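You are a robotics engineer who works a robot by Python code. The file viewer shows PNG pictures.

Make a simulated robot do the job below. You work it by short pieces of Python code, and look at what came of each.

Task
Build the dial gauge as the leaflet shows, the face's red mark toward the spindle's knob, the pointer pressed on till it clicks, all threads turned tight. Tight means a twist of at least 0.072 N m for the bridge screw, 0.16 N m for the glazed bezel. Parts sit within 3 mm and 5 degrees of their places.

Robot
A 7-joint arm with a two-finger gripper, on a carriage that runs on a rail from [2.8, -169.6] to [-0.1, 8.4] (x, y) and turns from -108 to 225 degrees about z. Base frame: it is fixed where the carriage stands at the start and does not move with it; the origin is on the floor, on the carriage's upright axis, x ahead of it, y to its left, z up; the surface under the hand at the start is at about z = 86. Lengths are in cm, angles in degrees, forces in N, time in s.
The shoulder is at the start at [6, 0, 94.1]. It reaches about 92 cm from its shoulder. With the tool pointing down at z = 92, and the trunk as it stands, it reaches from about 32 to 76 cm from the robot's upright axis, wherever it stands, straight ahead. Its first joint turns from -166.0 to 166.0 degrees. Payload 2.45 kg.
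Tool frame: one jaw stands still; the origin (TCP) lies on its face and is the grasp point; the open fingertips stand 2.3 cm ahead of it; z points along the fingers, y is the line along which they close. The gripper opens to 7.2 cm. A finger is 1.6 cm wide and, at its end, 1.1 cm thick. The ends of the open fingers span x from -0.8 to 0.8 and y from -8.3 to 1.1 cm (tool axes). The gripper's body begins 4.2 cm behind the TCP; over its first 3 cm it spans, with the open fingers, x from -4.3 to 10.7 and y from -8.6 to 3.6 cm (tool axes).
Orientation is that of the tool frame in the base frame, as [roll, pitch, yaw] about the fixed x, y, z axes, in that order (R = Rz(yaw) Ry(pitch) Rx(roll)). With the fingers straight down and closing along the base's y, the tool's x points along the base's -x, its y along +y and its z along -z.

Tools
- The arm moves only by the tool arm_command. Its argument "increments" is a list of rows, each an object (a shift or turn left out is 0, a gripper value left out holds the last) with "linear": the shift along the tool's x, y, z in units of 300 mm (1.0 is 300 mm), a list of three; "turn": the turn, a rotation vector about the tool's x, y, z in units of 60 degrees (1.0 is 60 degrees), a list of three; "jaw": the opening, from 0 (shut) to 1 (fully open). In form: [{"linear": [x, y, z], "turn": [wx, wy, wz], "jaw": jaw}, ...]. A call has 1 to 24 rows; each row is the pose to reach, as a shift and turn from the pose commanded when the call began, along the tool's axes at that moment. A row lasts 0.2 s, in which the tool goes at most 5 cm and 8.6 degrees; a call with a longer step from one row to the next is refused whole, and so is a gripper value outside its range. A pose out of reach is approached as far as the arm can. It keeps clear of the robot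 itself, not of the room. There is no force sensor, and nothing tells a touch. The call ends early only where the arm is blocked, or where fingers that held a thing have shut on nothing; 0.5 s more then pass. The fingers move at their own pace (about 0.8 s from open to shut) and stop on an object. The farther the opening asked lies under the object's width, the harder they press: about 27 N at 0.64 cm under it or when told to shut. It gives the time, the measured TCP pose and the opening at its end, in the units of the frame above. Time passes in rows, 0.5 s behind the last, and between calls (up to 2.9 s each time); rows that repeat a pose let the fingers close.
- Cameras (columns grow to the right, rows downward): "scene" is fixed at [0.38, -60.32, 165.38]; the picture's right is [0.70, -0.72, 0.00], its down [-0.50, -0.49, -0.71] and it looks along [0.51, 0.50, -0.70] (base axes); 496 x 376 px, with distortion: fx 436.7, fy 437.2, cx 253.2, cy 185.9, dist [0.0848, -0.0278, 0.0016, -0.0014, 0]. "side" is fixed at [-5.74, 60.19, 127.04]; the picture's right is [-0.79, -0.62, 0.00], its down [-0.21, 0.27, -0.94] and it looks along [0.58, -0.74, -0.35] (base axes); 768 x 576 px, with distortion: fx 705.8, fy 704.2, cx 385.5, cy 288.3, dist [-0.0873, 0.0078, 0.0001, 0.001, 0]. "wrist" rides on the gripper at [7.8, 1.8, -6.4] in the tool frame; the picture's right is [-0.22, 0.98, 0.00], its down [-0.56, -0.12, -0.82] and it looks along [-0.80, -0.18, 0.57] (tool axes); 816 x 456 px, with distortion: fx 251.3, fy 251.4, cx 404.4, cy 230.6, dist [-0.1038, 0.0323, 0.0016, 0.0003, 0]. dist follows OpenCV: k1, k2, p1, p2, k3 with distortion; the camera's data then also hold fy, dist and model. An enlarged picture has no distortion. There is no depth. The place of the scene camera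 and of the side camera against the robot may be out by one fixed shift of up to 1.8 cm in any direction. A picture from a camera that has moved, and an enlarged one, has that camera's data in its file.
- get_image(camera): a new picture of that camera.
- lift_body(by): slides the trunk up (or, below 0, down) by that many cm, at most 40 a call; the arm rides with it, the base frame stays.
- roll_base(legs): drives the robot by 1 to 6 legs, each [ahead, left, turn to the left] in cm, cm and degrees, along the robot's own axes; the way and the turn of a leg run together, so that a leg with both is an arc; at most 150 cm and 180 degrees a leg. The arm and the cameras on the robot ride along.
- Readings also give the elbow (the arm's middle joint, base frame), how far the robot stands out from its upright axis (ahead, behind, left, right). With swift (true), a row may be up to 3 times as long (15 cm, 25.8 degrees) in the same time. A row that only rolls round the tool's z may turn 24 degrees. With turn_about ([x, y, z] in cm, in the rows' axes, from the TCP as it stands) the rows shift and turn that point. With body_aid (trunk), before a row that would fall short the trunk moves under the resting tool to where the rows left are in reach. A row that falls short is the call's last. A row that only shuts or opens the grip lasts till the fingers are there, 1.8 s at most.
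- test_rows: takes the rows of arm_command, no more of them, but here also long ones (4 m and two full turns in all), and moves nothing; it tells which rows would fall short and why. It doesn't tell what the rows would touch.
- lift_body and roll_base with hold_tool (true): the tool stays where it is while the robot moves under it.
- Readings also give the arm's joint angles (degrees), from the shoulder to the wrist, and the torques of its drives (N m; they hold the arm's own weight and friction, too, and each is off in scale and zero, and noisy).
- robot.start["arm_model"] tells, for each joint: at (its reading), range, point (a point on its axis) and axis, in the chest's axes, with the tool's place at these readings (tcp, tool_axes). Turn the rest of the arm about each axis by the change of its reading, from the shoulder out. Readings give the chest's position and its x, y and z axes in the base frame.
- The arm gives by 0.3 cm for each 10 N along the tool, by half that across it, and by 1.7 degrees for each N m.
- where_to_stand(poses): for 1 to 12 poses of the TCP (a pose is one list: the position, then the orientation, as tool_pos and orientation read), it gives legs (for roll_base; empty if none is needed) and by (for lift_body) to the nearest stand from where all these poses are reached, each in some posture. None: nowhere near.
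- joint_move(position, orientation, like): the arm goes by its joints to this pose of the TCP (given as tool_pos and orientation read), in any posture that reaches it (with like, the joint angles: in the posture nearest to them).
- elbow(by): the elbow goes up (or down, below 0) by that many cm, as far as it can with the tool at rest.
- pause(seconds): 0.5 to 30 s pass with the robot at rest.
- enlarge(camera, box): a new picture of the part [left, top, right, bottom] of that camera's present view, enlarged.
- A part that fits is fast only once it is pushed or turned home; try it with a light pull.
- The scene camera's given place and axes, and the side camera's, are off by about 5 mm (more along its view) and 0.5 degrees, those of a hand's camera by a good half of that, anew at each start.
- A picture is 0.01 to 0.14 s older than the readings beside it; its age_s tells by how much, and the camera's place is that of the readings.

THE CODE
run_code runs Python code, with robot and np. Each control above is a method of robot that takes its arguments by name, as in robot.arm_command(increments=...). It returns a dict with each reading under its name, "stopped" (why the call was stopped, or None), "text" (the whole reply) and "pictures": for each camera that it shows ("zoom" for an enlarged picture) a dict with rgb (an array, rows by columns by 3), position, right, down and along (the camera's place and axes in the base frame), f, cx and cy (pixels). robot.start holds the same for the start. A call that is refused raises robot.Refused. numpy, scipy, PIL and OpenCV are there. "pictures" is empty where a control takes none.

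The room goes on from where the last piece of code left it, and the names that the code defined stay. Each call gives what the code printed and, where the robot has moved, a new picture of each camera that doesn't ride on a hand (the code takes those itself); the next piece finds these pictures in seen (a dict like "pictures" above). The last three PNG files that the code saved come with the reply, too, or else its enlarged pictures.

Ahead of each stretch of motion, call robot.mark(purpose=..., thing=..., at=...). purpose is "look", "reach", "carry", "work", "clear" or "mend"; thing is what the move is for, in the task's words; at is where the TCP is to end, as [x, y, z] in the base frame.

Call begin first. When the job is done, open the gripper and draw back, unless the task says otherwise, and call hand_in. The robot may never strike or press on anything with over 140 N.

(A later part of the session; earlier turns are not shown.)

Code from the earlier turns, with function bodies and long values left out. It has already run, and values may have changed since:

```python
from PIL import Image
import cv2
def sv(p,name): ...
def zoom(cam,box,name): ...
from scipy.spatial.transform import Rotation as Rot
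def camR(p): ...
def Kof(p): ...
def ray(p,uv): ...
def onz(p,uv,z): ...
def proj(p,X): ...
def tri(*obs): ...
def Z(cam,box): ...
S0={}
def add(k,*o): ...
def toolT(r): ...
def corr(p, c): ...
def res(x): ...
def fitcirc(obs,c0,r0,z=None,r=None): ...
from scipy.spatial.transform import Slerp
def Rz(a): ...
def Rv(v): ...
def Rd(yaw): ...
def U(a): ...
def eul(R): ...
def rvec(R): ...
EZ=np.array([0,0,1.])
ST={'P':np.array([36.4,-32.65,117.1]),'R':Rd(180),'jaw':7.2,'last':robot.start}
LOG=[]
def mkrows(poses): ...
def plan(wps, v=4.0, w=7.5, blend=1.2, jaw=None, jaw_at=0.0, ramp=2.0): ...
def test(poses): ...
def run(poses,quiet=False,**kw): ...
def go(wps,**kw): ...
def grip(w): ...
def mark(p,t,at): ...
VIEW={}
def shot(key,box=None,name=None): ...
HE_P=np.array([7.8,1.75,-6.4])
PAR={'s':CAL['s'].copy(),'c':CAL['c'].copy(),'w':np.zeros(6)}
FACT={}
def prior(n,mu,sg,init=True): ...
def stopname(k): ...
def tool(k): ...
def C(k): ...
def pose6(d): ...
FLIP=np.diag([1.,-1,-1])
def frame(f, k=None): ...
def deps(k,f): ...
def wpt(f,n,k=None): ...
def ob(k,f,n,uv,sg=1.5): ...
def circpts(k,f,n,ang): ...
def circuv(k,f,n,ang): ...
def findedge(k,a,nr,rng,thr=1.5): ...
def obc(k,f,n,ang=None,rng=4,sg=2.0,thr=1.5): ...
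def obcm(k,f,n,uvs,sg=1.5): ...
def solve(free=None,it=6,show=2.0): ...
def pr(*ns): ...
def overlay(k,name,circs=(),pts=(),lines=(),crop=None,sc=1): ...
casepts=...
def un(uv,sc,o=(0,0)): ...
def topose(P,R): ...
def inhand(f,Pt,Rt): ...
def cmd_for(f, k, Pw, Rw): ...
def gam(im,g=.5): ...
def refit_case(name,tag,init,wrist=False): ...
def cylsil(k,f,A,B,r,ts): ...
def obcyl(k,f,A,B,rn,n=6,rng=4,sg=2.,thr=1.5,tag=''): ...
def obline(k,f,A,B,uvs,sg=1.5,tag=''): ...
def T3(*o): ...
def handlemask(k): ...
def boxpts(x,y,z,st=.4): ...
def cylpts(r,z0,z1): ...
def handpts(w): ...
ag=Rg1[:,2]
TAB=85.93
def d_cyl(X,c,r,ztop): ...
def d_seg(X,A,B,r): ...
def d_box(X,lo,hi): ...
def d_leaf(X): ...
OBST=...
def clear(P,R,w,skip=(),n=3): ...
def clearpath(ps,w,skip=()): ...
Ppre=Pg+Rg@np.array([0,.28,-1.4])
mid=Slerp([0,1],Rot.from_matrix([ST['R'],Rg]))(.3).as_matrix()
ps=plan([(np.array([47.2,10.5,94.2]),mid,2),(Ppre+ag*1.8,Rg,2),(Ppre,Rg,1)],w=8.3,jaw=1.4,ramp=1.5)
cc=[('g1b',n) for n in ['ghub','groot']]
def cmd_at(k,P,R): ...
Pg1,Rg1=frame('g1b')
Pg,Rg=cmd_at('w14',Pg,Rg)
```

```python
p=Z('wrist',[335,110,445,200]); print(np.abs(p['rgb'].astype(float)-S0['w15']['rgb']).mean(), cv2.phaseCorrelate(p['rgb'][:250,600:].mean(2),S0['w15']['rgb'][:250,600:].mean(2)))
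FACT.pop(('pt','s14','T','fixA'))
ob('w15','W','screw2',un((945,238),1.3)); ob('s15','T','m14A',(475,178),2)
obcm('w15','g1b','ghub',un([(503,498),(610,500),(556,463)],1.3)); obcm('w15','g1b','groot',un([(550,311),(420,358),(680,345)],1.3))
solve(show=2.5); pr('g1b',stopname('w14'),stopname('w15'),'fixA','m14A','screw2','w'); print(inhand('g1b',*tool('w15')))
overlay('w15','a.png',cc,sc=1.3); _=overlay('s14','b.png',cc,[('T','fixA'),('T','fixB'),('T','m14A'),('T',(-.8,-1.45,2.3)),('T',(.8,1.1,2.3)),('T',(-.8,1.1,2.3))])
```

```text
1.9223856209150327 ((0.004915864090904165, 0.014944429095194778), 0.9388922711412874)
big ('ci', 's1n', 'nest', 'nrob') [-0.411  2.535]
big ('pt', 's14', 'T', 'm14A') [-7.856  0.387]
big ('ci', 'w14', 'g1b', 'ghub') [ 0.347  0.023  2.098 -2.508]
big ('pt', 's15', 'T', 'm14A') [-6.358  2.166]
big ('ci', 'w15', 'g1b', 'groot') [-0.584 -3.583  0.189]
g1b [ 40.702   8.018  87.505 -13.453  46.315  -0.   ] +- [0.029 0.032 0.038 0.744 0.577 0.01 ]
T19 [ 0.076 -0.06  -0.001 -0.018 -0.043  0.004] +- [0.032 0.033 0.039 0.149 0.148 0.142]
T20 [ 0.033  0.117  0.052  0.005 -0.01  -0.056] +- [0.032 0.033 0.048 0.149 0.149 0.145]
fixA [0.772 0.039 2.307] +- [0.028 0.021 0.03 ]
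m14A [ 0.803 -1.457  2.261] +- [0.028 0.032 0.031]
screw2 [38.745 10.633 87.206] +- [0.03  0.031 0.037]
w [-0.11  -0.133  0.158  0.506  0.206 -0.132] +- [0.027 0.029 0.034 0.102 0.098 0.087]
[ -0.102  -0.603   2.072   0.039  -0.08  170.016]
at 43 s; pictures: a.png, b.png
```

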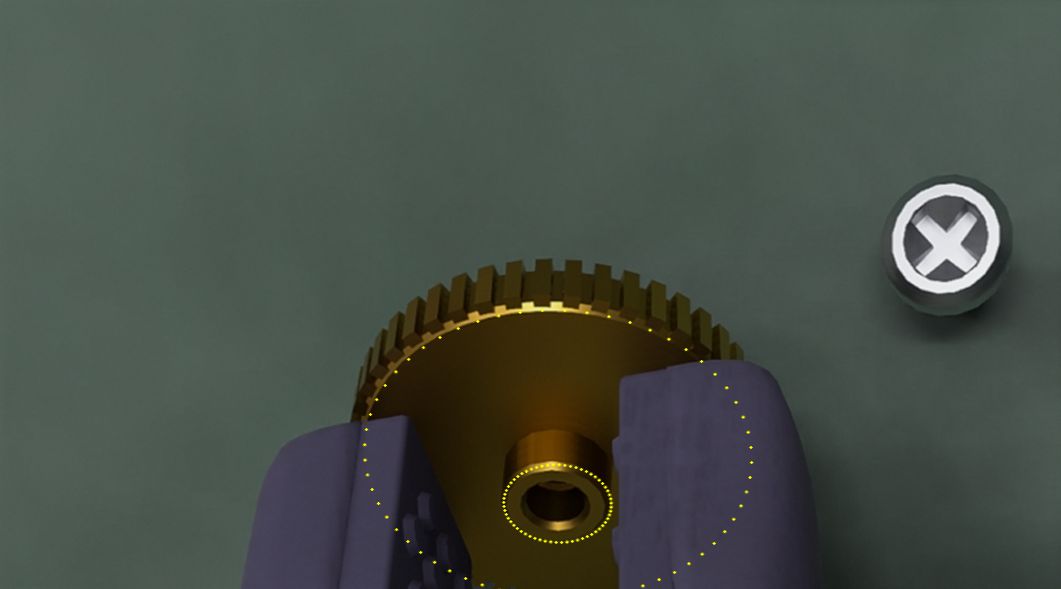

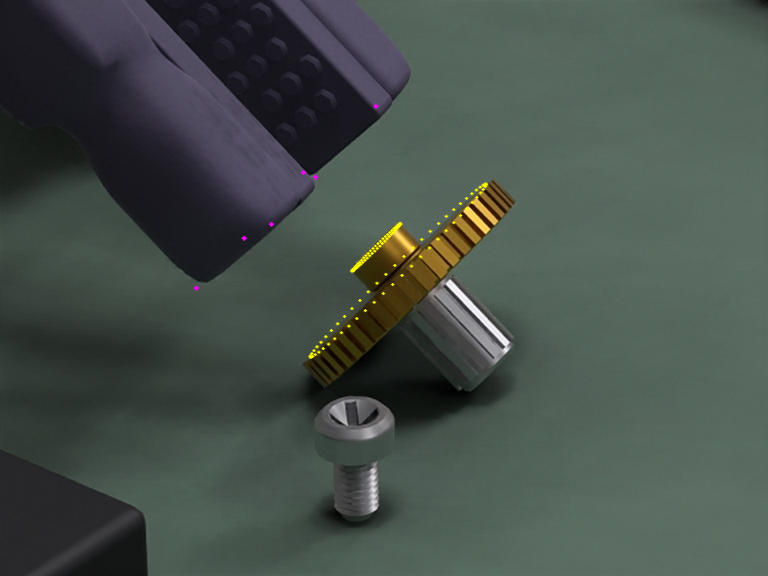

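```python
ob('s14','T','m14A',(377,114),2); ob('s15','T','m14A',(461,187),2); solve(show=4)
AM=robot.start['arm_model']
def fk(q,chest=np.array([0,0,94.1]),full=False):
    R=np.eye(3);t=np.zeros(3);ax=[];pt=[]
    for i in range(7):
        a=np.array(AM['axis'][i]);a=a/np.linalg.norm(a);p=np.array(AM['point'][i]); ax.append(R@a);pt.append(R@p+t+chest)
        Ri=Rv(a*(q[i]-AM['at'][i])); t=t+R@(p-Ri@p); R=R@Ri
    P=R@np.array(AM['tcp'])+t+chest; Rt=R@np.array(AM['tool_axes']).T
    return (P,Rt,np.array(ax),np.array(pt)) if full else (P,Rt)
for i,(P,R,r) in enumerate(LOG):
    Pf,Rf=fk(r['joint angles']); n='T%d'%(i+1)
    ws=[k for k in VIEW if VIEW[k][0]==i+1 and k[0]=='w']; ce=(S0[ws[0]]['position']-P-R@HE_P) if ws else ''
    print(n,'fk',Pf-P,'read',np.array(r['tool_pos'])-P,'cam',ce,'vis',PAR[n][:3] if n in PAR else '',r['chest position'])
print(inhand('g1b',*tool('w15')))
```

```text
big ('ci', 'w15', 'g1b', 'groot') [-0.835 -4.013  0.06 ]
T1 fk [0.085 0.065 0.006] read [ 0.09  -0.023  0.01 ] cam [ 0.122 -0.094  0.15 ] vis [-0.039 -0.064 -0.011] [0.03, -0.16, 94.05]
T2 fk [0.174 0.018 0.102] read [ 0.157  0.014 -0.054] cam [ 0.131 -0.065  0.216] vis [-0.004  0.059 -0.028] [0.02, -0.17, 94.05]
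T3 fk [0.174 0.018 0.102] read [ 0.157 -0.026 -0.054] cam  vis  [0.02, -0.17, 94.05]
T4 fk [ 0.067 -0.091 -0.016] read [ 0.042 -0.056  0.025] cam [ 0.018 -0.011  0.155] vis [-0.025  0.005  0.05 ] [0.03, -0.17, 94.08]
T5 fk [0.088 0.152 0.289] read [0.067 0.068 0.311] cam [-0.03  -0.054  0.245] vis [-0.006  0.097  0.302] [-0.0, -0.18, 94.1]
T6 fk [0.12  0.185 0.612] read [0.057 0.048 0.651] cam  vis  [-0.06, 0.01, 94.09]
T7 fk [ 0.085  0.195 -0.035] read [ 0.057  0.138 -0.179] cam  vis  [0.03, 0.0, 94.14]
T8 fk [0.12  0.118 0.03 ] read [-0.042  0.211 -0.037] cam [0.165 0.03  0.183] vis [ 0.019  0.069 -0.021] [0.03, 0.0, 94.15]
T9 fk [0.11  0.075 0.076] read [0.06 0.11 0.03] cam  vis  [0.02, 0.0, 94.1]
T10 fk [ 0.065 -0.03  -0.009] read [ 0.034 -0.011  0.012] cam [ 0.014 -0.121  0.232] vis [-0.004 -0.092  0.02 ] [0.03, 0.0, 94.17]
T11 fk [ 0.065 -0.03  -0.009] read [ 0.024 -0.011  0.012] cam  vis  [0.03, 0.0, 94.17]
T12 fk [ 0.115  0.111 -0.044] read [ 0.136  0.063 -0.047] cam [0.041 0.075 0.079] vis [-0.038  0.001  0.023] [0.04, 0.01, 94.17]
T13 fk [ 0.138  0.01  -0.136] read [ 0.084 -0.106 -0.121] cam  vis [0. 0. 0.] [0.03, 0.01, 94.17]
T14 fk [0.059 0.176 0.006] read [ 0.198  0.145 -0.001] cam [0.104 0.089 0.091] vis [ 0.037  0.019 -0.014] [0.03, 0.0, 94.16]
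T15 fk [ 0.065  0.003 -0.007] read [ 0.162 -0.037 -0.011] cam [ 0.099 -0.074  0.031] vis [-0.039 -0.039  0.011] [0.03, 0.0, 94.17]
T16 fk [ 0.126 -0.01   0.02 ] read [ 0.02  -0.137  0.079] cam [ 0.066 -0.044  0.181] vis [0. 0. 0.] [0.01, -0.04, 94.16]
T17 fk [0.045 0.188 0.036] read [0.008 0.063 0.129] cam  vis  [0.03, 0.01, 94.16]
T18 fk [ 0.139 -0.059 -0.045] read [ 0.121 -0.058 -0.066] cam [ 0.057 -0.055  0.145] vis [ 0.044 -0.045 -0.023] [0.04, 0.0, 94.16]
T19 fk [ 0.14  -0.007  0.047] read [0.126 0.087 0.029] cam [ 0.122 -0.089  0.117] vis [ 0.063 -0.064 -0.054] [0.03, 0.0, 94.16]
T20 fk [0.086 0.128 0.086] read [0.062 0.12  0.068] cam [0.131 0.02  0.252] vis [0.035 0.131 0.042] [0.03, 0.0, 94.16]
[ -0.074  -0.599   2.046  -0.007  -0.331 170.053]
at 43 s; pictures: none, as the robot has not moved
```

```python
def devest(i):
    P,R,r=LOG[i]; Pf,Rf=fk(r['joint angles']); Pr,Rr=toolT(r)
    d=.7*(Pf-P-[.10,.06,.02])+.3*(Pr-P-[.09,.03,0]); a=.6*rvec(Rf@R.T)+.4*rvec(Rr@R.T)
    return np.r_[d,a]
def stopname(k):
    n='T%d'%VIEW[k][0]
    if n not in PAR: prior(n,devest(VIEW[k][0]-1)*[1,1,1,.7,.7,.7],[.04]*3+[.12]*3)
    return n
for i in range(len(LOG)):
    if 'T%d'%(i+1) in PAR: prior('T%d'%(i+1),devest(i)*[1,1,1,.7,.7,.7],[.045]*3+[.12]*3)
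solve(show=4.5); pr('w','case3','g1b')
prior('Hg1',[-.05,-.37,1.98,0,0,170],[.2,.05,.1,4,4,.01])
P1=ST['P']+ST['R']@np.array([-.03,-.15,.07])
run([(P1,ST['R'],None),(P1,ST['R'],0)])
def up_cmd(f,k,X,yaw,loc=(0,0,0),dev=True):
    # tool pose that puts point loc of held frame f at X with its axis upright and the tool near this yaw
    Ph,Rh=pose6(PAR[f]); Rt=Rd(yaw); a=Rt@FLIP@Rh[:,2]; Rt=Rv(np.degrees(np.arcsin(np.linalg.norm(np.cross(a,EZ))))*np.cross(a,EZ)/max(1e-9,np.linalg.norm(np.cross(a,EZ))))@Rt
    Pt=X-Rt@(Ph+FLIP@Rh@np.array(loc,float))
    return cmd_at(k,Pt,Rt) if dev else (Pt,Rt)
pin=wpt('case3','pinnear')
a=up_cmd('Hg1',None,pin+EZ*1.0,165,(0,0,-2),dev=False)
mark('carry','gear',a[0]-EZ*2.7)
ps=plan([(ST['P']+EZ*1.5+ag*.3,None,1),(np.array([42.6,11,96.3]),Slerp([0,1],Rot.from_matrix([ST['R'],a[1]]))(.55).as_matrix(),2.5),(a[0]+EZ*1.9,a[1],2.5),(a[0],a[1],.8)],ramp=1.5)
print(min(OBST['case']((P+R@np.array([0,-.37,3.2]))[None])[0] for P,R,_ in ps[:9]))
run(ps)
shot('w16',[325,90,455,205]); shot('s16',[190,365,305,450]); shot('c16',[115,122,179,170])
cc=[('Hg1',n) for n in ['ghub','groot','gbot']]+[('case3','rimi')]; pp=[('case3',n) for n in casepts]
overlay('w16','a.png',cc,pp,sc=1.4); overlay('s16','b.png',cc,pp,sc=1.3); _=overlay('c16','c.png',cc,pp,sc=2)
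```

```text
w [-0.077 -0.111  0.157  0.512  0.119 -0.128] +- [0.023 0.026 0.028 0.092 0.086 0.076]
case3 [43.126 20.069 88.414 -0.106 -0.147 91.135] +- [0.024 0.023 0.036 0.11  0.123 0.249]
g1b [ 40.714   8.036  87.539 -13.29   46.344   0.   ] +- [0.022 0.025 0.031 0.704 0.548 0.01 ]
cmd [41.959  8.751 88.805] err [-0.049  0.229  0.035] [-0.013 -0.087  0.044] w 0.66 q [3.3, 39.7, 25.3, 104.6, -43.9, 106.2, -14.8] tq [-1.53, -24.29, 5.82, -8.13, -0.02, 0.58, 0.33] n 2
1.590369447637272
cmd [41.817 21.791 95.404] err [ 0.143  0.019 -0.064] [-0.026 -0.097  0.   ] w 0.66 q [-8.8, 17.9, 27.5, 114.7, -26.3, 58.2, 41.5] tq [-0.93, -18.27, 4.15, -11.28, -0.03, -0.05, 0.24] n 14
at 47 s; pictures: scene, side, a.png, b.png, c.png
```

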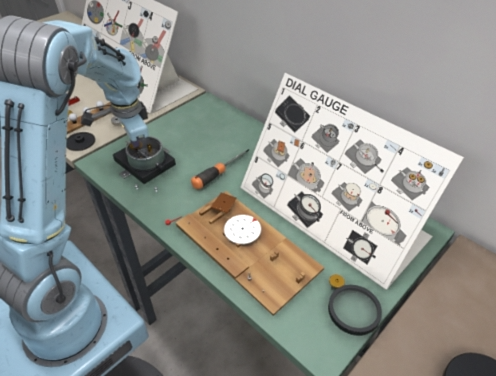

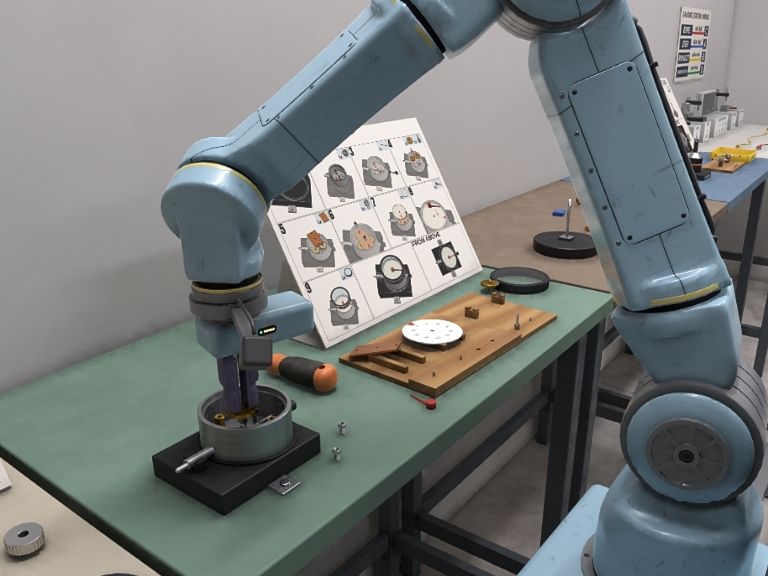

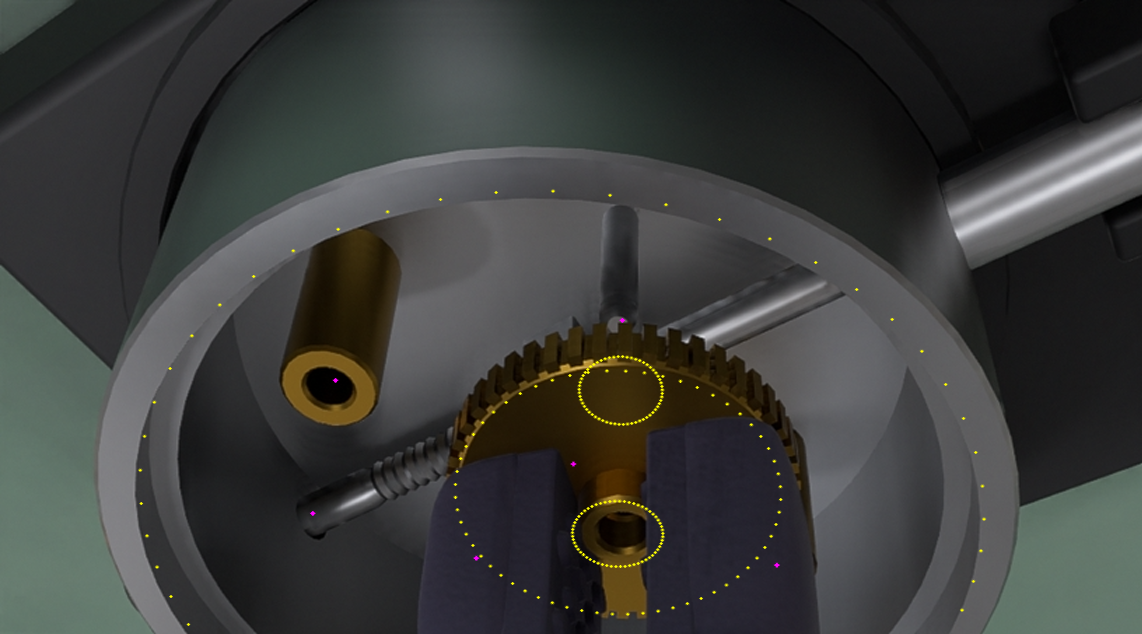

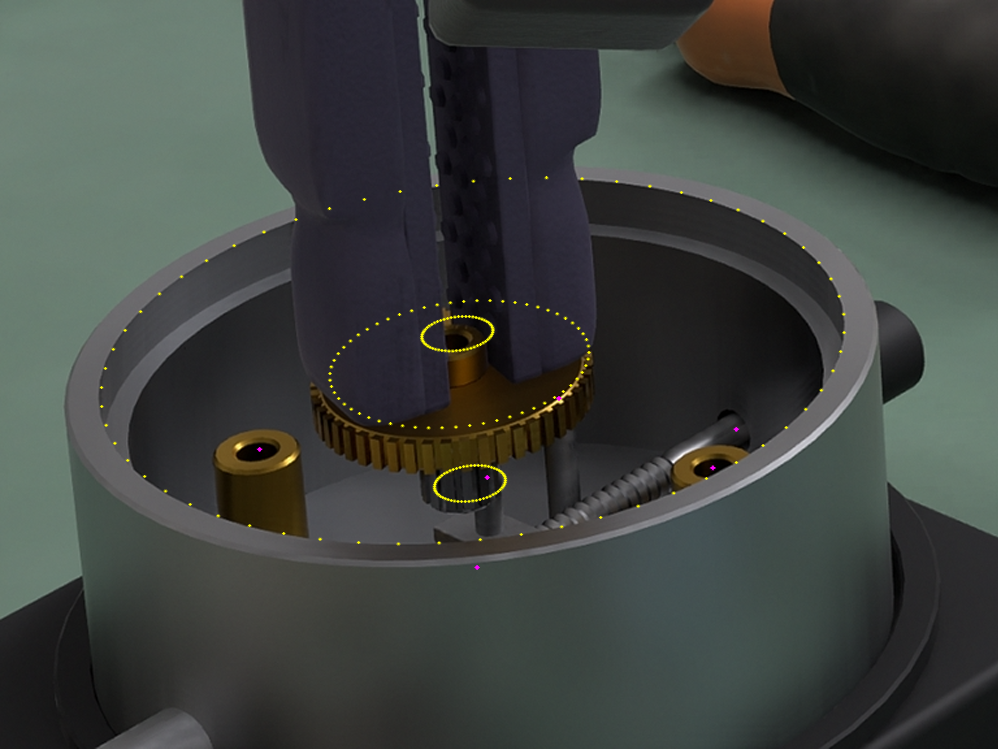

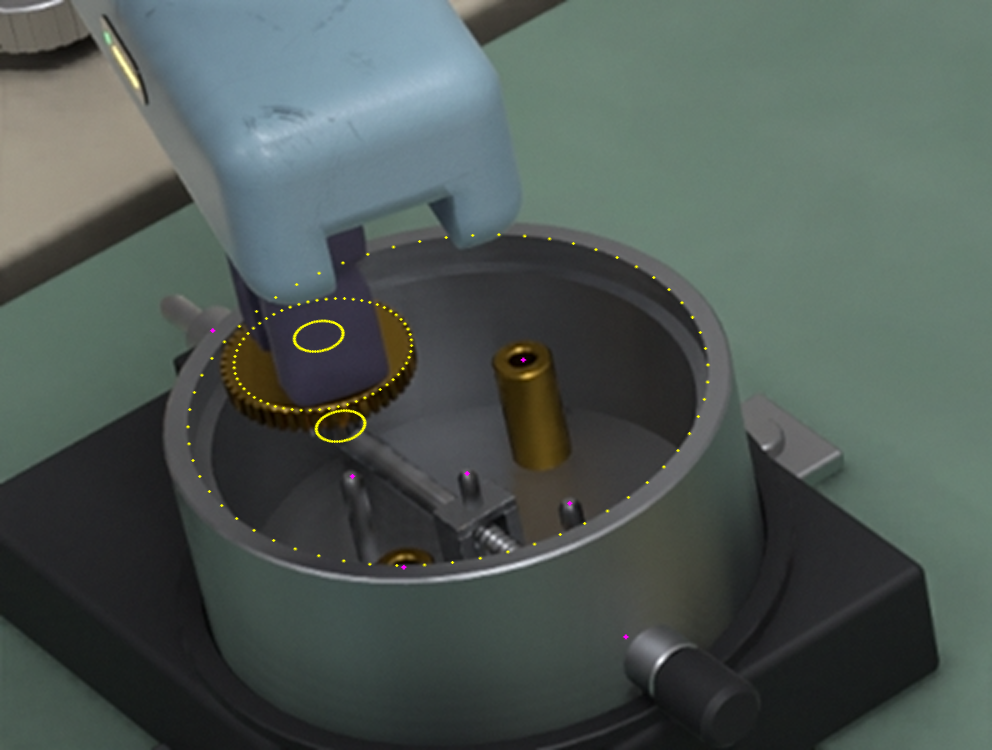

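```python
def newcase(new,old,sg=(.04,.04,.01,.05,.05,.5)):
    PAR[new]=PAR[old].copy(); FACT['link',new]=([new,old],lambda:(PAR[new]-PAR[old])/np.array(sg),False)
newcase('case4','case3'); CS='case4'
for n,uv in {'postR':(329,387),'pinnear':(617,325)}.items(): ob('w16',CS,n,un(uv,1.4))
for n,uv in {'postL':(257,450),'postR':(710,466)}.items(): ob('s16',CS,n,un(uv,1.3))
for n,uv in {'postL':(522,359),'pinnear':(351,475),'ctrpin':(467,474),'pinfar':(570,503)}.items(): ob('c16',CS,n,un(uv,2))
for n,uv in {'postL':(377,287),'ctrpin':(540,306),'pinfar':(590,250)}.items(): ob('s13c',CS,n,un(uv,1.3))
ob('w16','Hg1','o0',un((622,531),1.4)); obcm('w16','Hg1','groot',un([(620,365),(530,387),(710,384),(475,435)],1.4))
ob('s16','Hg1','o0',un((450,342),1.3),2); obcm('s16','Hg1','groot',un([(440,436),(540,409),(350,420),(322,390)],1.3)); obcm('s16','Hg1','gbot',un([(455,511),(430,500)],1.3),2)
solve(show=4.5)
for k in ['w16','s16','c16','s13c']:
    for n in ['rimo','rimi']: obc(k,CS,n,rng=3)
prior('gtip',(0,0,-.4,1.54),[.001,.001,.02,.03]); obc('w10g','g1','gtip',np.arange(200,330,4),rng=4); obc('c16','Hg1','gtip',np.r_[np.arange(-40,15,5),np.arange(115,160,5)],rng=3)
solve(show=4.5); pr('Hg1',CS,stopname('w16'),'pinnear','gtip'); print(wpt('Hg1',(0,0,-2),'w16')-wpt(CS,'pinnear'),topose(*frame('Hg1','w16')))
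cc=[('Hg1',n) for n in ['ghub','groot','gbot']]+[(CS,'rimi')]; pp=[(CS,n) for n in casepts]
overlay('w16','a.png',cc,pp,sc=1.4); overlay('s16','b.png',cc,pp,sc=1.3); _=overlay('c16','c.png',cc,pp,sc=2)
```

```text
Hg1 [ -0.02   -0.316   1.997  -0.317  -0.744 170.   ] +- [0.027 0.018 0.034 1.058 1.038 0.01 ]
case4 [43.129 20.074 88.422 -0.096 -0.131 91.418] +- [0.021 0.021 0.034 0.066 0.088 0.35 ]
T22 [-0.005  0.056 -0.018 -0.005 -0.022  0.031] +- [0.021 0.02  0.022 0.104 0.112 0.115]
pinnear [1.377 1.325 2.014] +- [0.018 0.015 0.027]
gtip [-0.     0.    -0.405  1.537] +- [0.001 0.001 0.015 0.01 ]
[-0.037  0.133  0.958] [ 41.751  21.536  93.389   0.494   0.615 -24.969]
at 47 s; pictures: a.png, b.png, c.png
```

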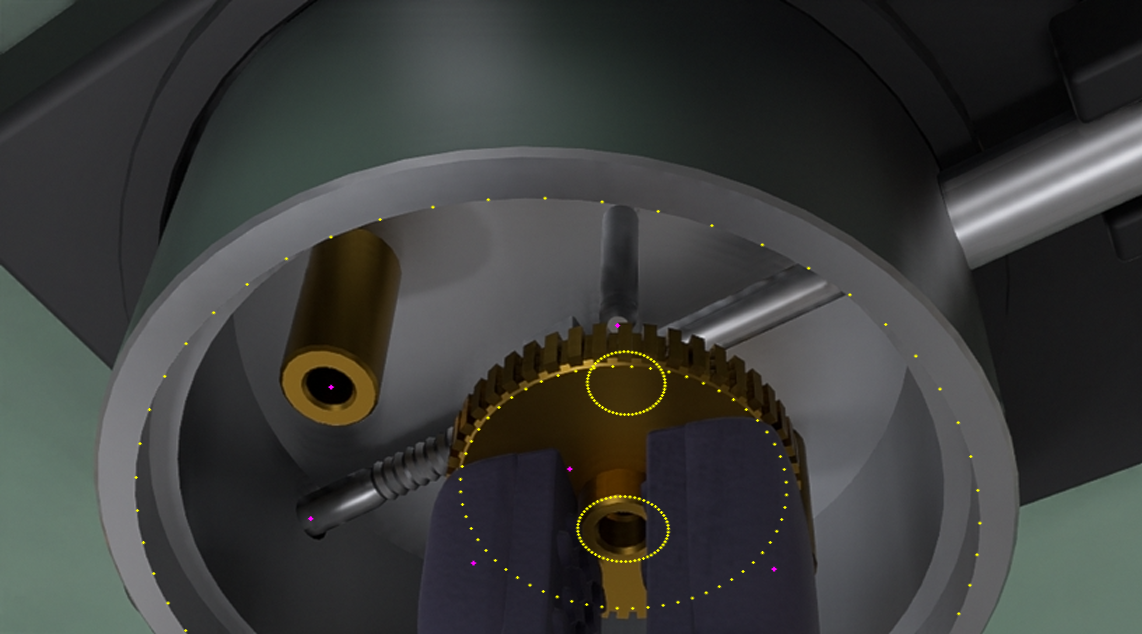

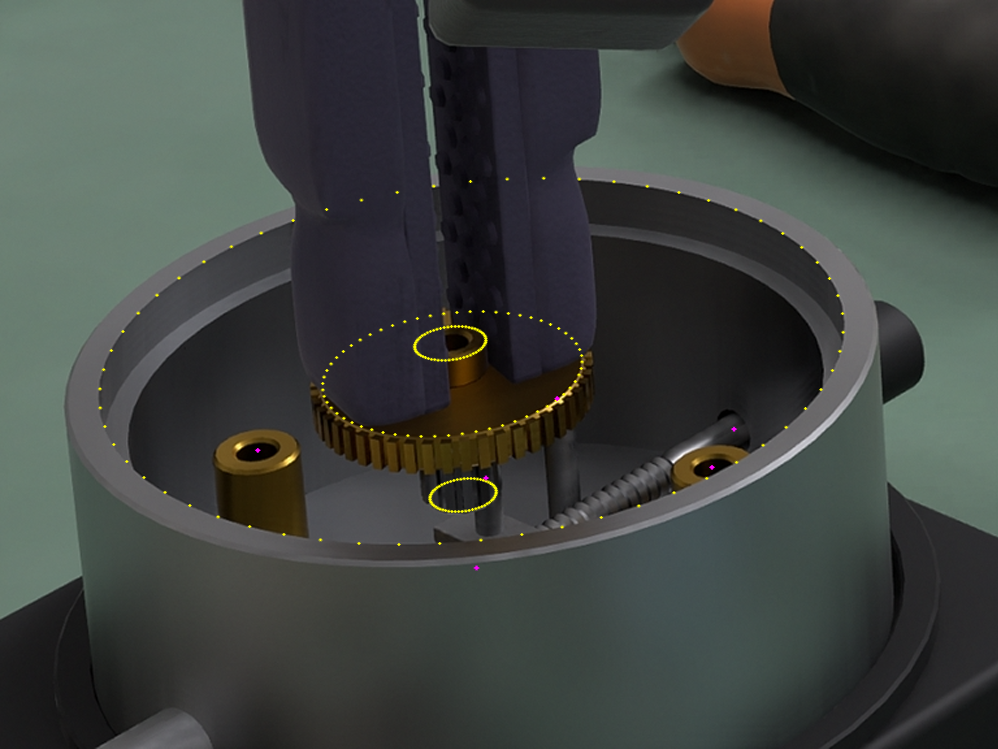

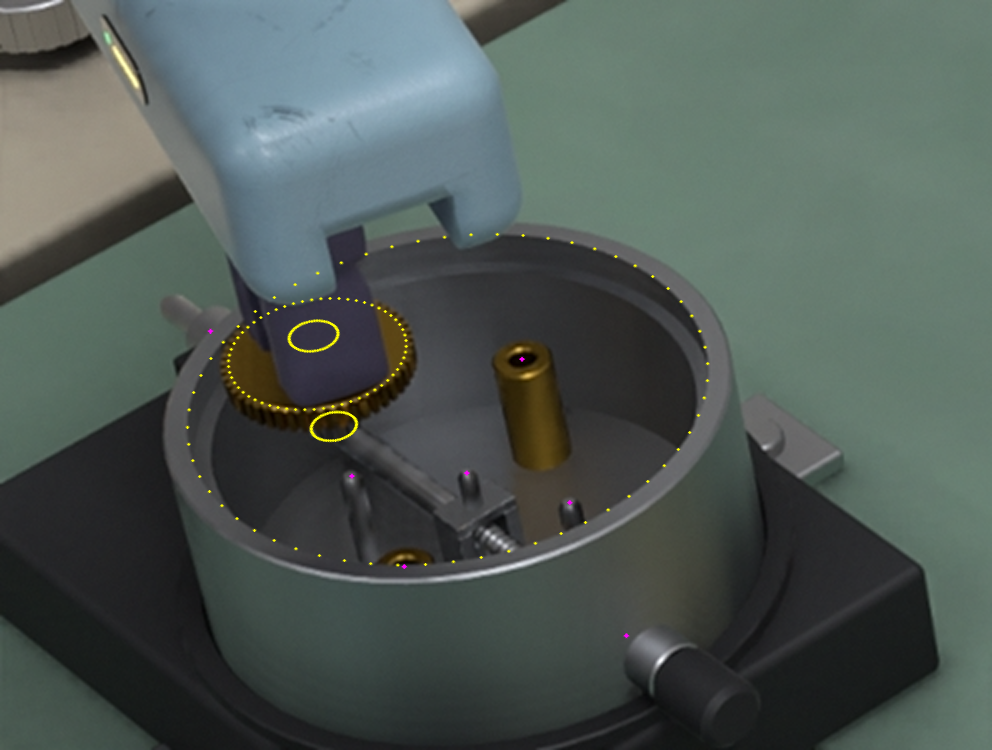

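```python
def locate(tag,box=(325,90,455,205),rngs=(10,4,2.5),extra=None):
    k='w'+tag; shot(k,box); n=stopname(k)
    for rng in rngs:
        for c in ['rimo','rimi']: obc(k,CS,c,np.arange(0,360,5.),rng=rng,sg=2.5)
        if extra: extra(k,rng)
        solve([n],show=4)
    return k
e=wpt('Hg1',(0,0,-2),'w16')-wpt(CS,'pinnear')
go([(ST['P']-e+[0,-.04,.15],None,.4)],ramp=1)
k=locate('17'); pr(stopname(k)); e=wpt('Hg1',(0,0,-2),k)-wpt(CS,'pinnear'); print(e)
_=overlay(k,'a.png',cc,pp,sc=1.4)
```

```text
cmd [41.855 21.619 94.596] err [0.145 0.081 0.074] [-0.026 -0.097  0.1  ] w 0.66 q [-8.9, 18.5, 27.2, 115.4, -26.3, 56.7, 42.2] tq [-0.58, -18.04, 4.25, -11.16, -0.08, -0.03, 0.33] n 4
T23 [ 0.003  0.094  0.049 -0.012 -0.043  0.054] +- [0.01  0.008 0.017 0.107 0.116 0.119]
[ 0.009 -0.002  0.217]
at 48 s; pictures: scene, side, a.png
```

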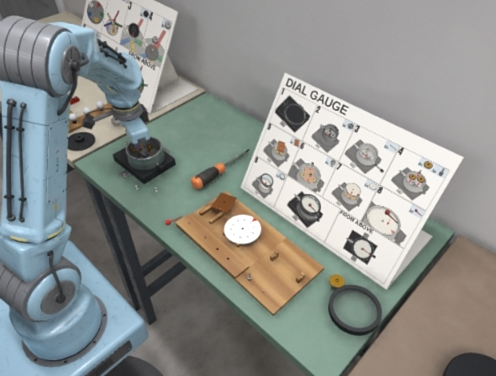

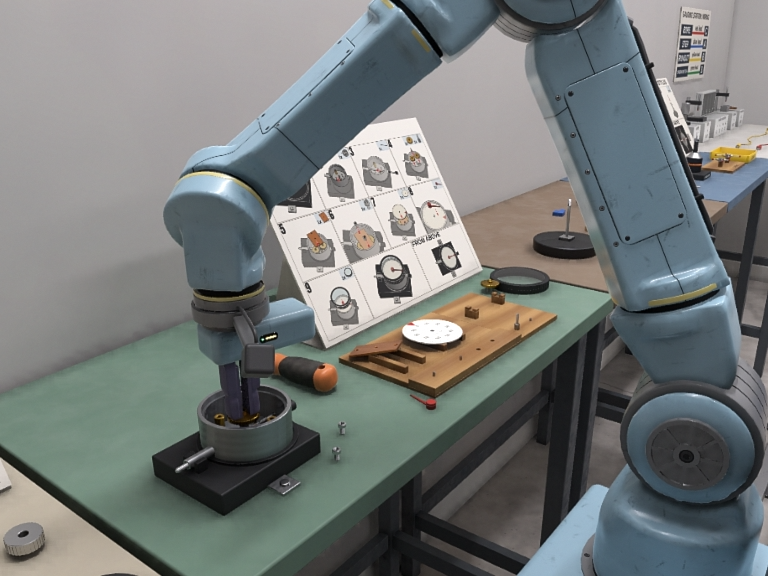

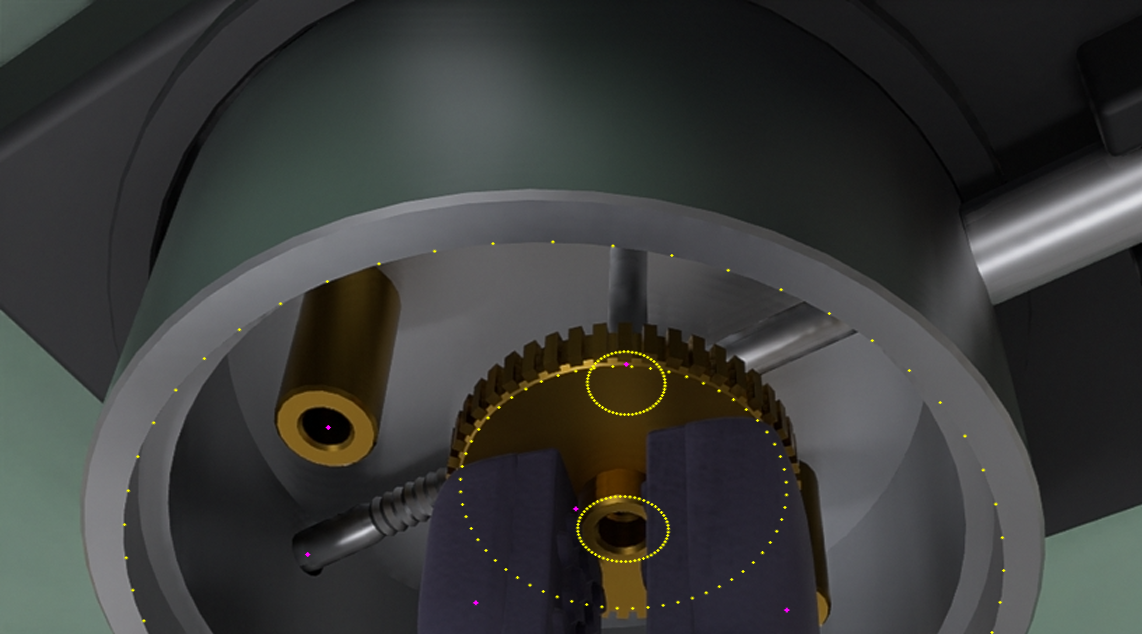

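```python
go([(ST['P']-EZ*.6,None,.25),(ST['P']-EZ*2.1,None,.5)],ramp=1)
k=locate('18',(315,100,465,225)); pr(stopname(k)); print(wpt('Hg1',(0,0,-2),k)-wpt(CS,'pinnear'))
_=overlay(k,'a.png',cc,pp,sc=1.4)
```

```text
cmd [41.855 21.619 92.496] err [0.135 0.081 0.154] [-0.026 -0.097  0.1  ] w 0.66 q [-9.7, 20.4, 26.4, 117.0, -26.6, 52.9, 44.5] tq [-0.75, -17.45, 4.02, -9.42, -0.06, -0.06, 0.24] n 7
T24 [-0.006  0.099  0.101 -0.033 -0.001  0.097] +- [0.01  0.009 0.016 0.11  0.116 0.119]
[-0.002  0.001 -1.831]
at 50 s; pictures: scene, side, a.png
```

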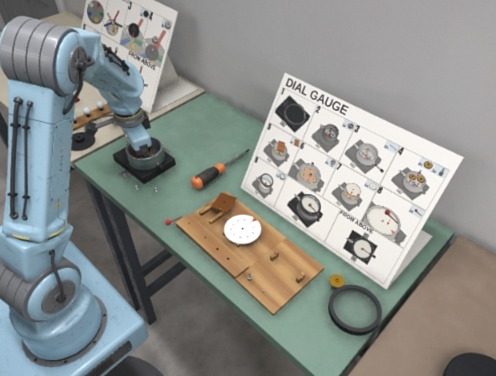

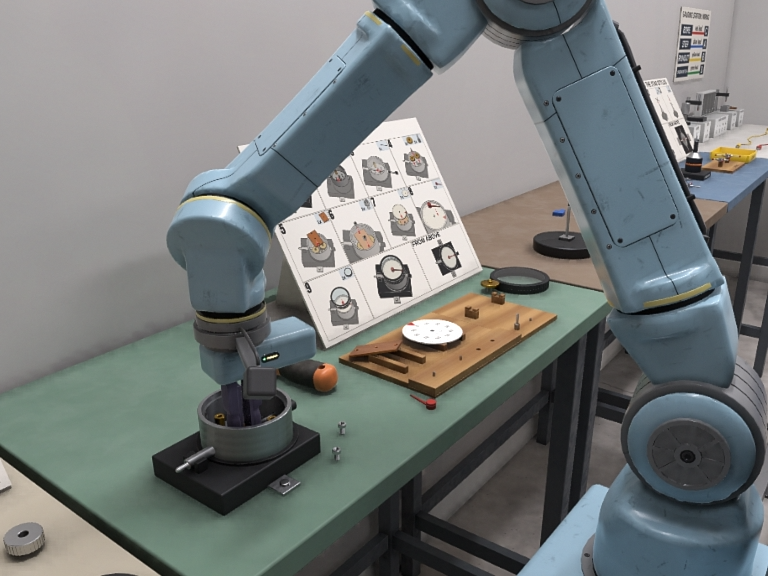

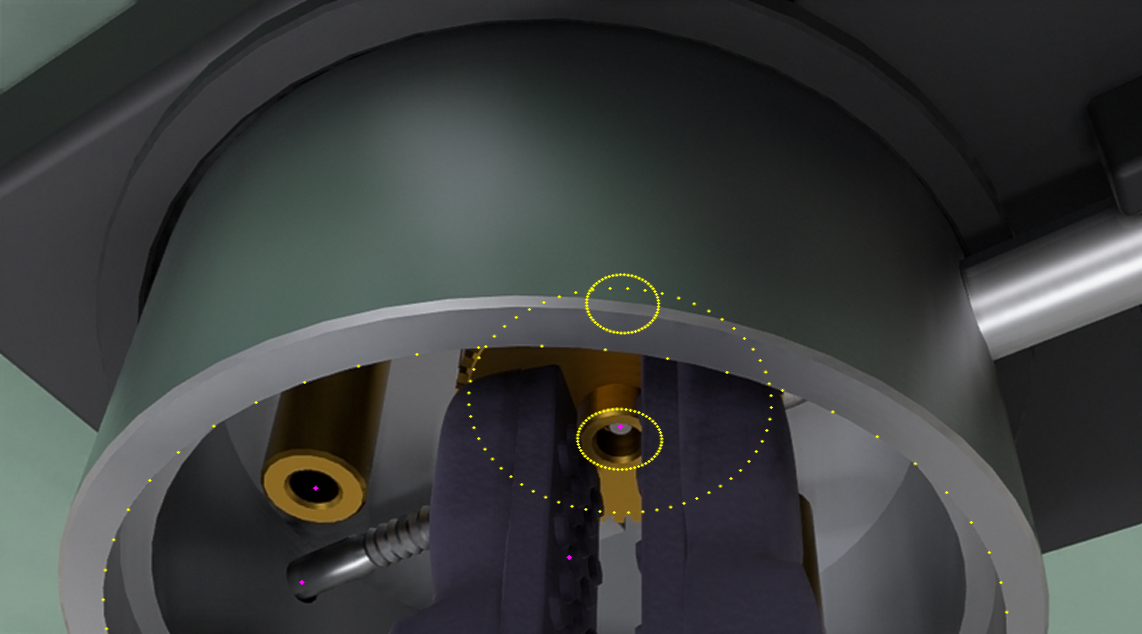

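```python
yv=ST['R'][:,1]; P1=ST['P'].copy()
mark('clear','gear',P1+EZ*4)
grip(1.35)
R2=Rd(100); Pg=PAR['g2'][:3]+R2@np.array([0,.42,-1.965])
mark('reach','gear',Pg)
ps=plan([(P1+yv*.25+EZ*.5,None,.5),(P1+yv*.25+EZ*4,None,2),(Pg+EZ*5+[0,3,0],R2,4.8),(Pg+R2[:,1]*.2+EZ*1.3,R2,1.5)],ramp=1.5)
print(clearpath(ps[4:],1.4)); run(ps)
shot('w19',[335,110,445,200]); shot('s19',[460,255,560,320]); shot('w19b',[230,150,480,290])
cc=[('g2',n) for n in ['ghub','groot']]
overlay('w19','a.png',cc,sc=1.3); overlay('s19','b.png',cc,[('T','fixA'),('T','fixB')]); Image.fromarray(gam(S0['w19b']['rgb'])).save('c.png')
```

```text
cmd [41.855 21.619 92.496] err [0.145 0.101 0.144] [-0.026 -0.097  0.1  ] w 1.3 q [-9.8, 20.4, 26.4, 117.0, -26.5, 52.8, 44.6] tq [-0.34, -17.93, 3.73, -9.46, -0.26, 0.1, 0.26] n 1
((1.9, 'fix', 'case'), 0)
cmd [ 49.122 -37.633  91.212] err [ 0.028  0.113 -0.012] [0. 0. 0.] w 1.3 q [39.4, 38.0, -2.6, 84.8, -16.5, 67.2, 19.2] tq [-0.69, -28.03, 1.7, -11.7, -0.07, -0.11, 0.31] n 20
at 55 s; pictures: scene, side, a.png, b.png, c.png
```

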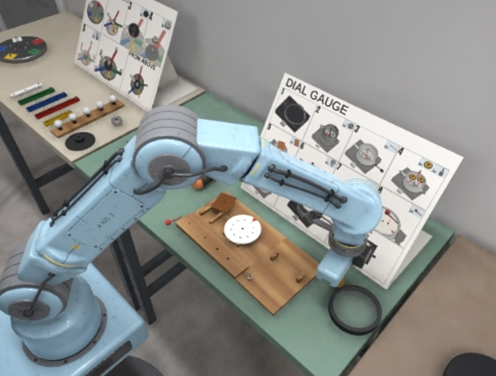

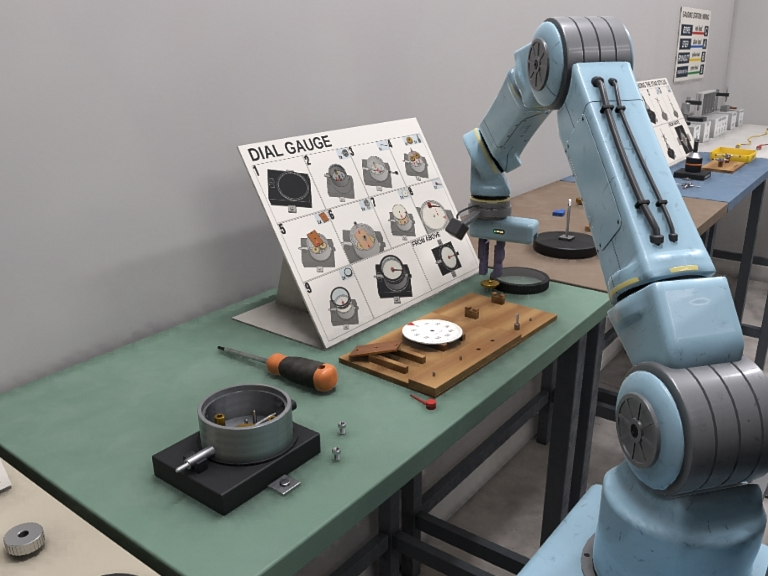

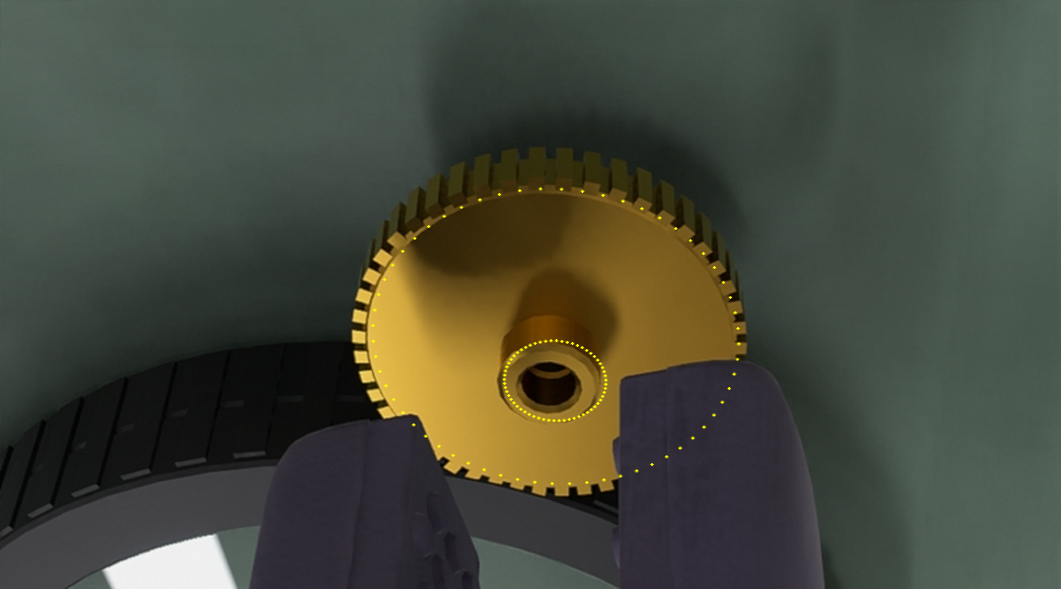

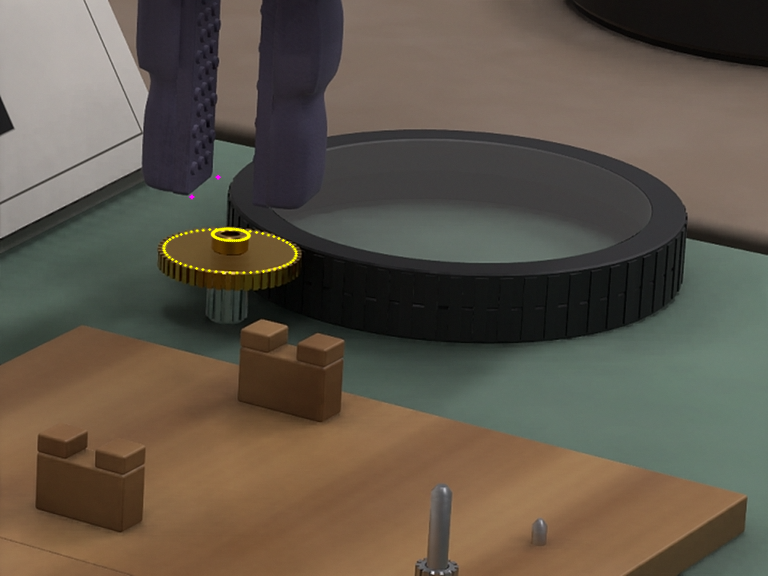

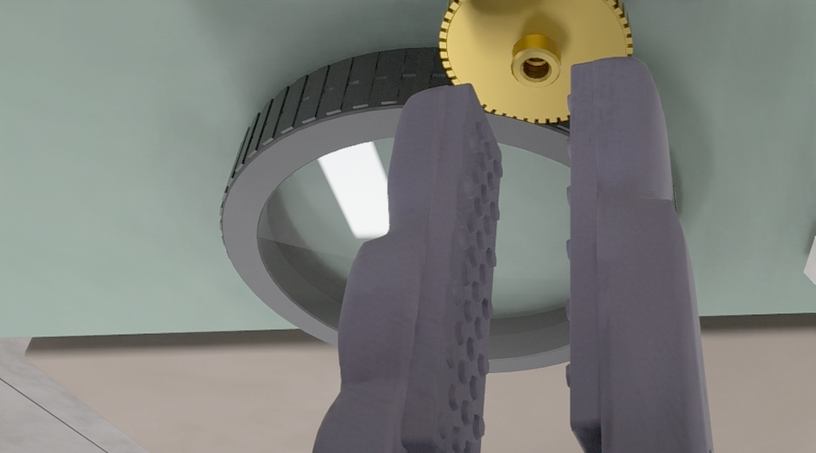

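```python
ob('w19','g2','o0',un((549,384),1.3)); obcm('w19','g2','groot',un([(366,335),(550,190),(735,335),(560,487),(440,218),(670,222)],1.3)); ob('s19','T','fixA',(188,195),2); ob('s19','T','fixB',(213,175),2); ob('s19','g2','o0',(230,234)); ob('s19','W','trayc',(746,496))
solve(show=4.5); pr('g2',stopname('w19'))
def fine(Pt,dev=None,h=(.035,.085,.05)):
    # command that brings the real TCP to Pt, allowing for the small lag of the joints
    dev=PAR['T%d'%len(LOG)][:3] if dev is None and 'T%d'%len(LOG) in PAR else (devest(len(LOG)-1)[:3] if dev is None else dev)
    er=np.r_[Pt[:2]-SH[:2],0]; rad=np.linalg.norm(er); er/=rad; B=np.array([er,np.cross(EZ,er),EZ]); m=B@(Pt-ST['P']-dev); d=B@dev
    hh=np.array(h); wgt=np.clip(np.abs(m)/.06,0,1); d=(1-wgt)*d-wgt*hh*np.sign(m)
    return Pt-B.T@d
SH=np.array([6,0,94.1])
Pg=fine(PAR['g2'][:3]+R2@np.array([0,.42,-1.975]))
go([(Pg+R2@np.array([0,.15,-.25]),R2,.5),(Pg,R2,.2)],ramp=1)
shot('w20',[335,110,445,200]); obc('w20','g2','groot',np.arange(40,160,8),rng=8); obc('w20','g2','ghub',np.arange(0,360,20),rng=5); solve([stopname('w20')]); pr(stopname('w20'))
print(inhand('g2',*tool('w20'))); _=overlay('w20','a.png',cc,sc=1.3)
```

```text
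g2 [ 48.5   -37.738  87.942  -0.007   0.011   0.   ] +- [0.03  0.038 0.032 0.193 0.199 0.01 ]
T26 [ 0.017  0.012  0.007  0.02  -0.    -0.022] +- [0.027 0.031 0.029 0.118 0.119 0.12 ]
cmd [ 48.831 -37.706  89.867] err [ 0.179 -0.044  0.173] [ 0.  -0.  -0.1] w 1.3 q [39.6, 38.7, -2.6, 86.1, -15.6, 64.8, 19.7] tq [-1.13, -25.66, 1.34, -11.15, -0.11, -0.11, 0.3] n 5
T27 [ 0.065  0.019  0.048  0.035  0.009 -0.067] +- [0.009 0.023 0.028 0.119 0.119 0.12 ]
[  0.017  -0.399   1.973   0.009   0.041 -99.933]
at 56 s; pictures: scene, side, a.png
```

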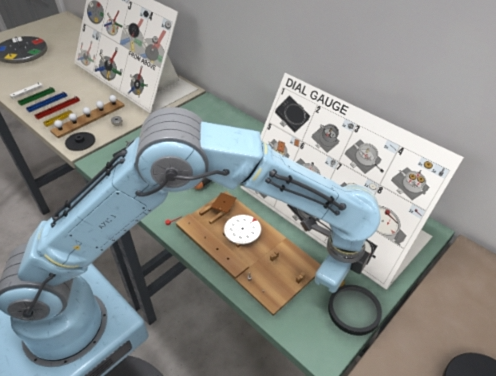

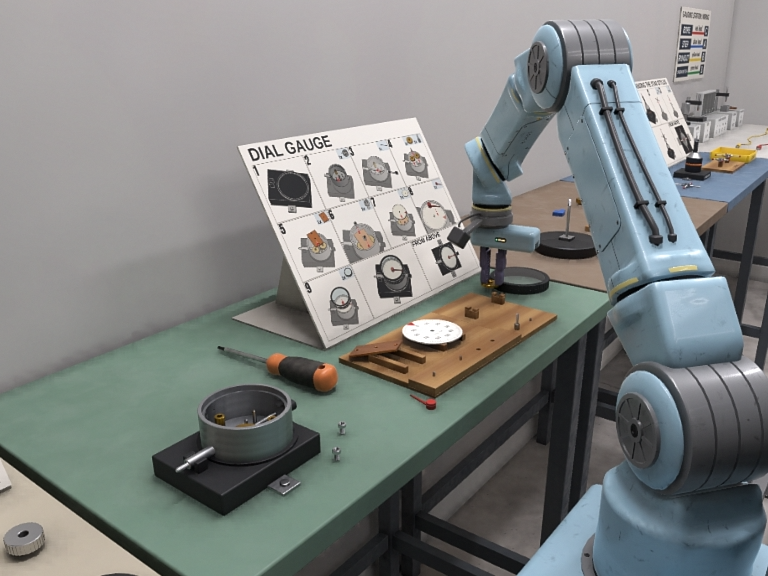

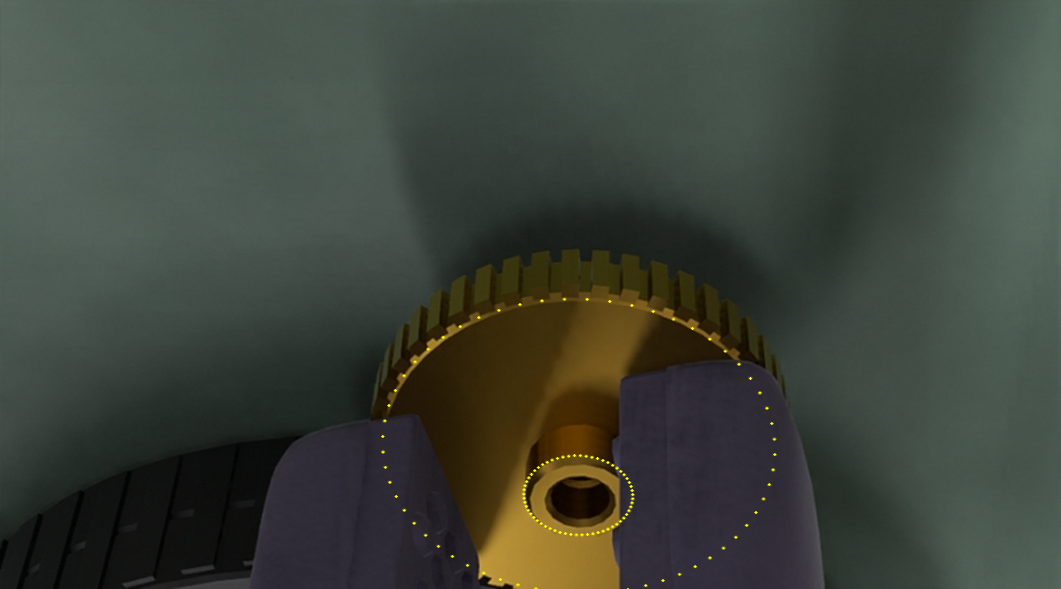

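```python
prior('Hg2',[.017,-.32,1.975,0,0,-100],[.06,.03,.05,1.5,1.5,.01])
grip(0)
pin=wpt(CS,'pinfar'); a=up_cmd('Hg2',None,pin+EZ*1.1,105,(0,0,-2),dev=False)
mark('carry','gear',a[0]-EZ*2.9)
go([(ST['P']+EZ*2.5+U(69)*.4,None,1.2),(ST['P']+EZ*7+[0,4,0],None,3),(a[0]+EZ*2.0,a[1],4.5),(a[0],a[1],.8)],ramp=1.5)
k=locate('21',(300,70,460,215)); shot('s21',[190,365,305,450]); shot('c21',[115,122,179,170])
cc=[('Hg2',n) for n in ['ghub','groot','gbot']]+[(CS,'rimi')]; pp=[(CS,n) for n in casepts]
overlay('w21','a.png',cc,pp,sc=1.4); overlay('s21','b.png',cc,pp,sc=1.3); _=overlay('c21','c.png',cc,pp,sc=2)
```

```text
cmd [ 48.831 -37.706  89.867] err [ 0.169 -0.054  0.173] [-0.098 -0.017 -0.1  ] w 0.65 q [39.6, 38.6, -2.6, 86.1, -15.6, 64.7, 19.7] tq [-1.01, -26.18, 1.63, -10.84, -0.08, -0.08, 0.26] n 1
cmd [44.213 18.336 95.515] err [ 0.077  0.114 -0.025] [ 0.078 -0.29   0.1  ] w 0.65 q [-13.3, 17.1, 15.3, 114.1, -21.3, 57.5, 91.4] tq [-0.54, -18.84, 2.94, -11.26, -0.06, -0.02, 0.24] n 20
at 65 s; pictures: scene, side, a.png, b.png, c.png
```

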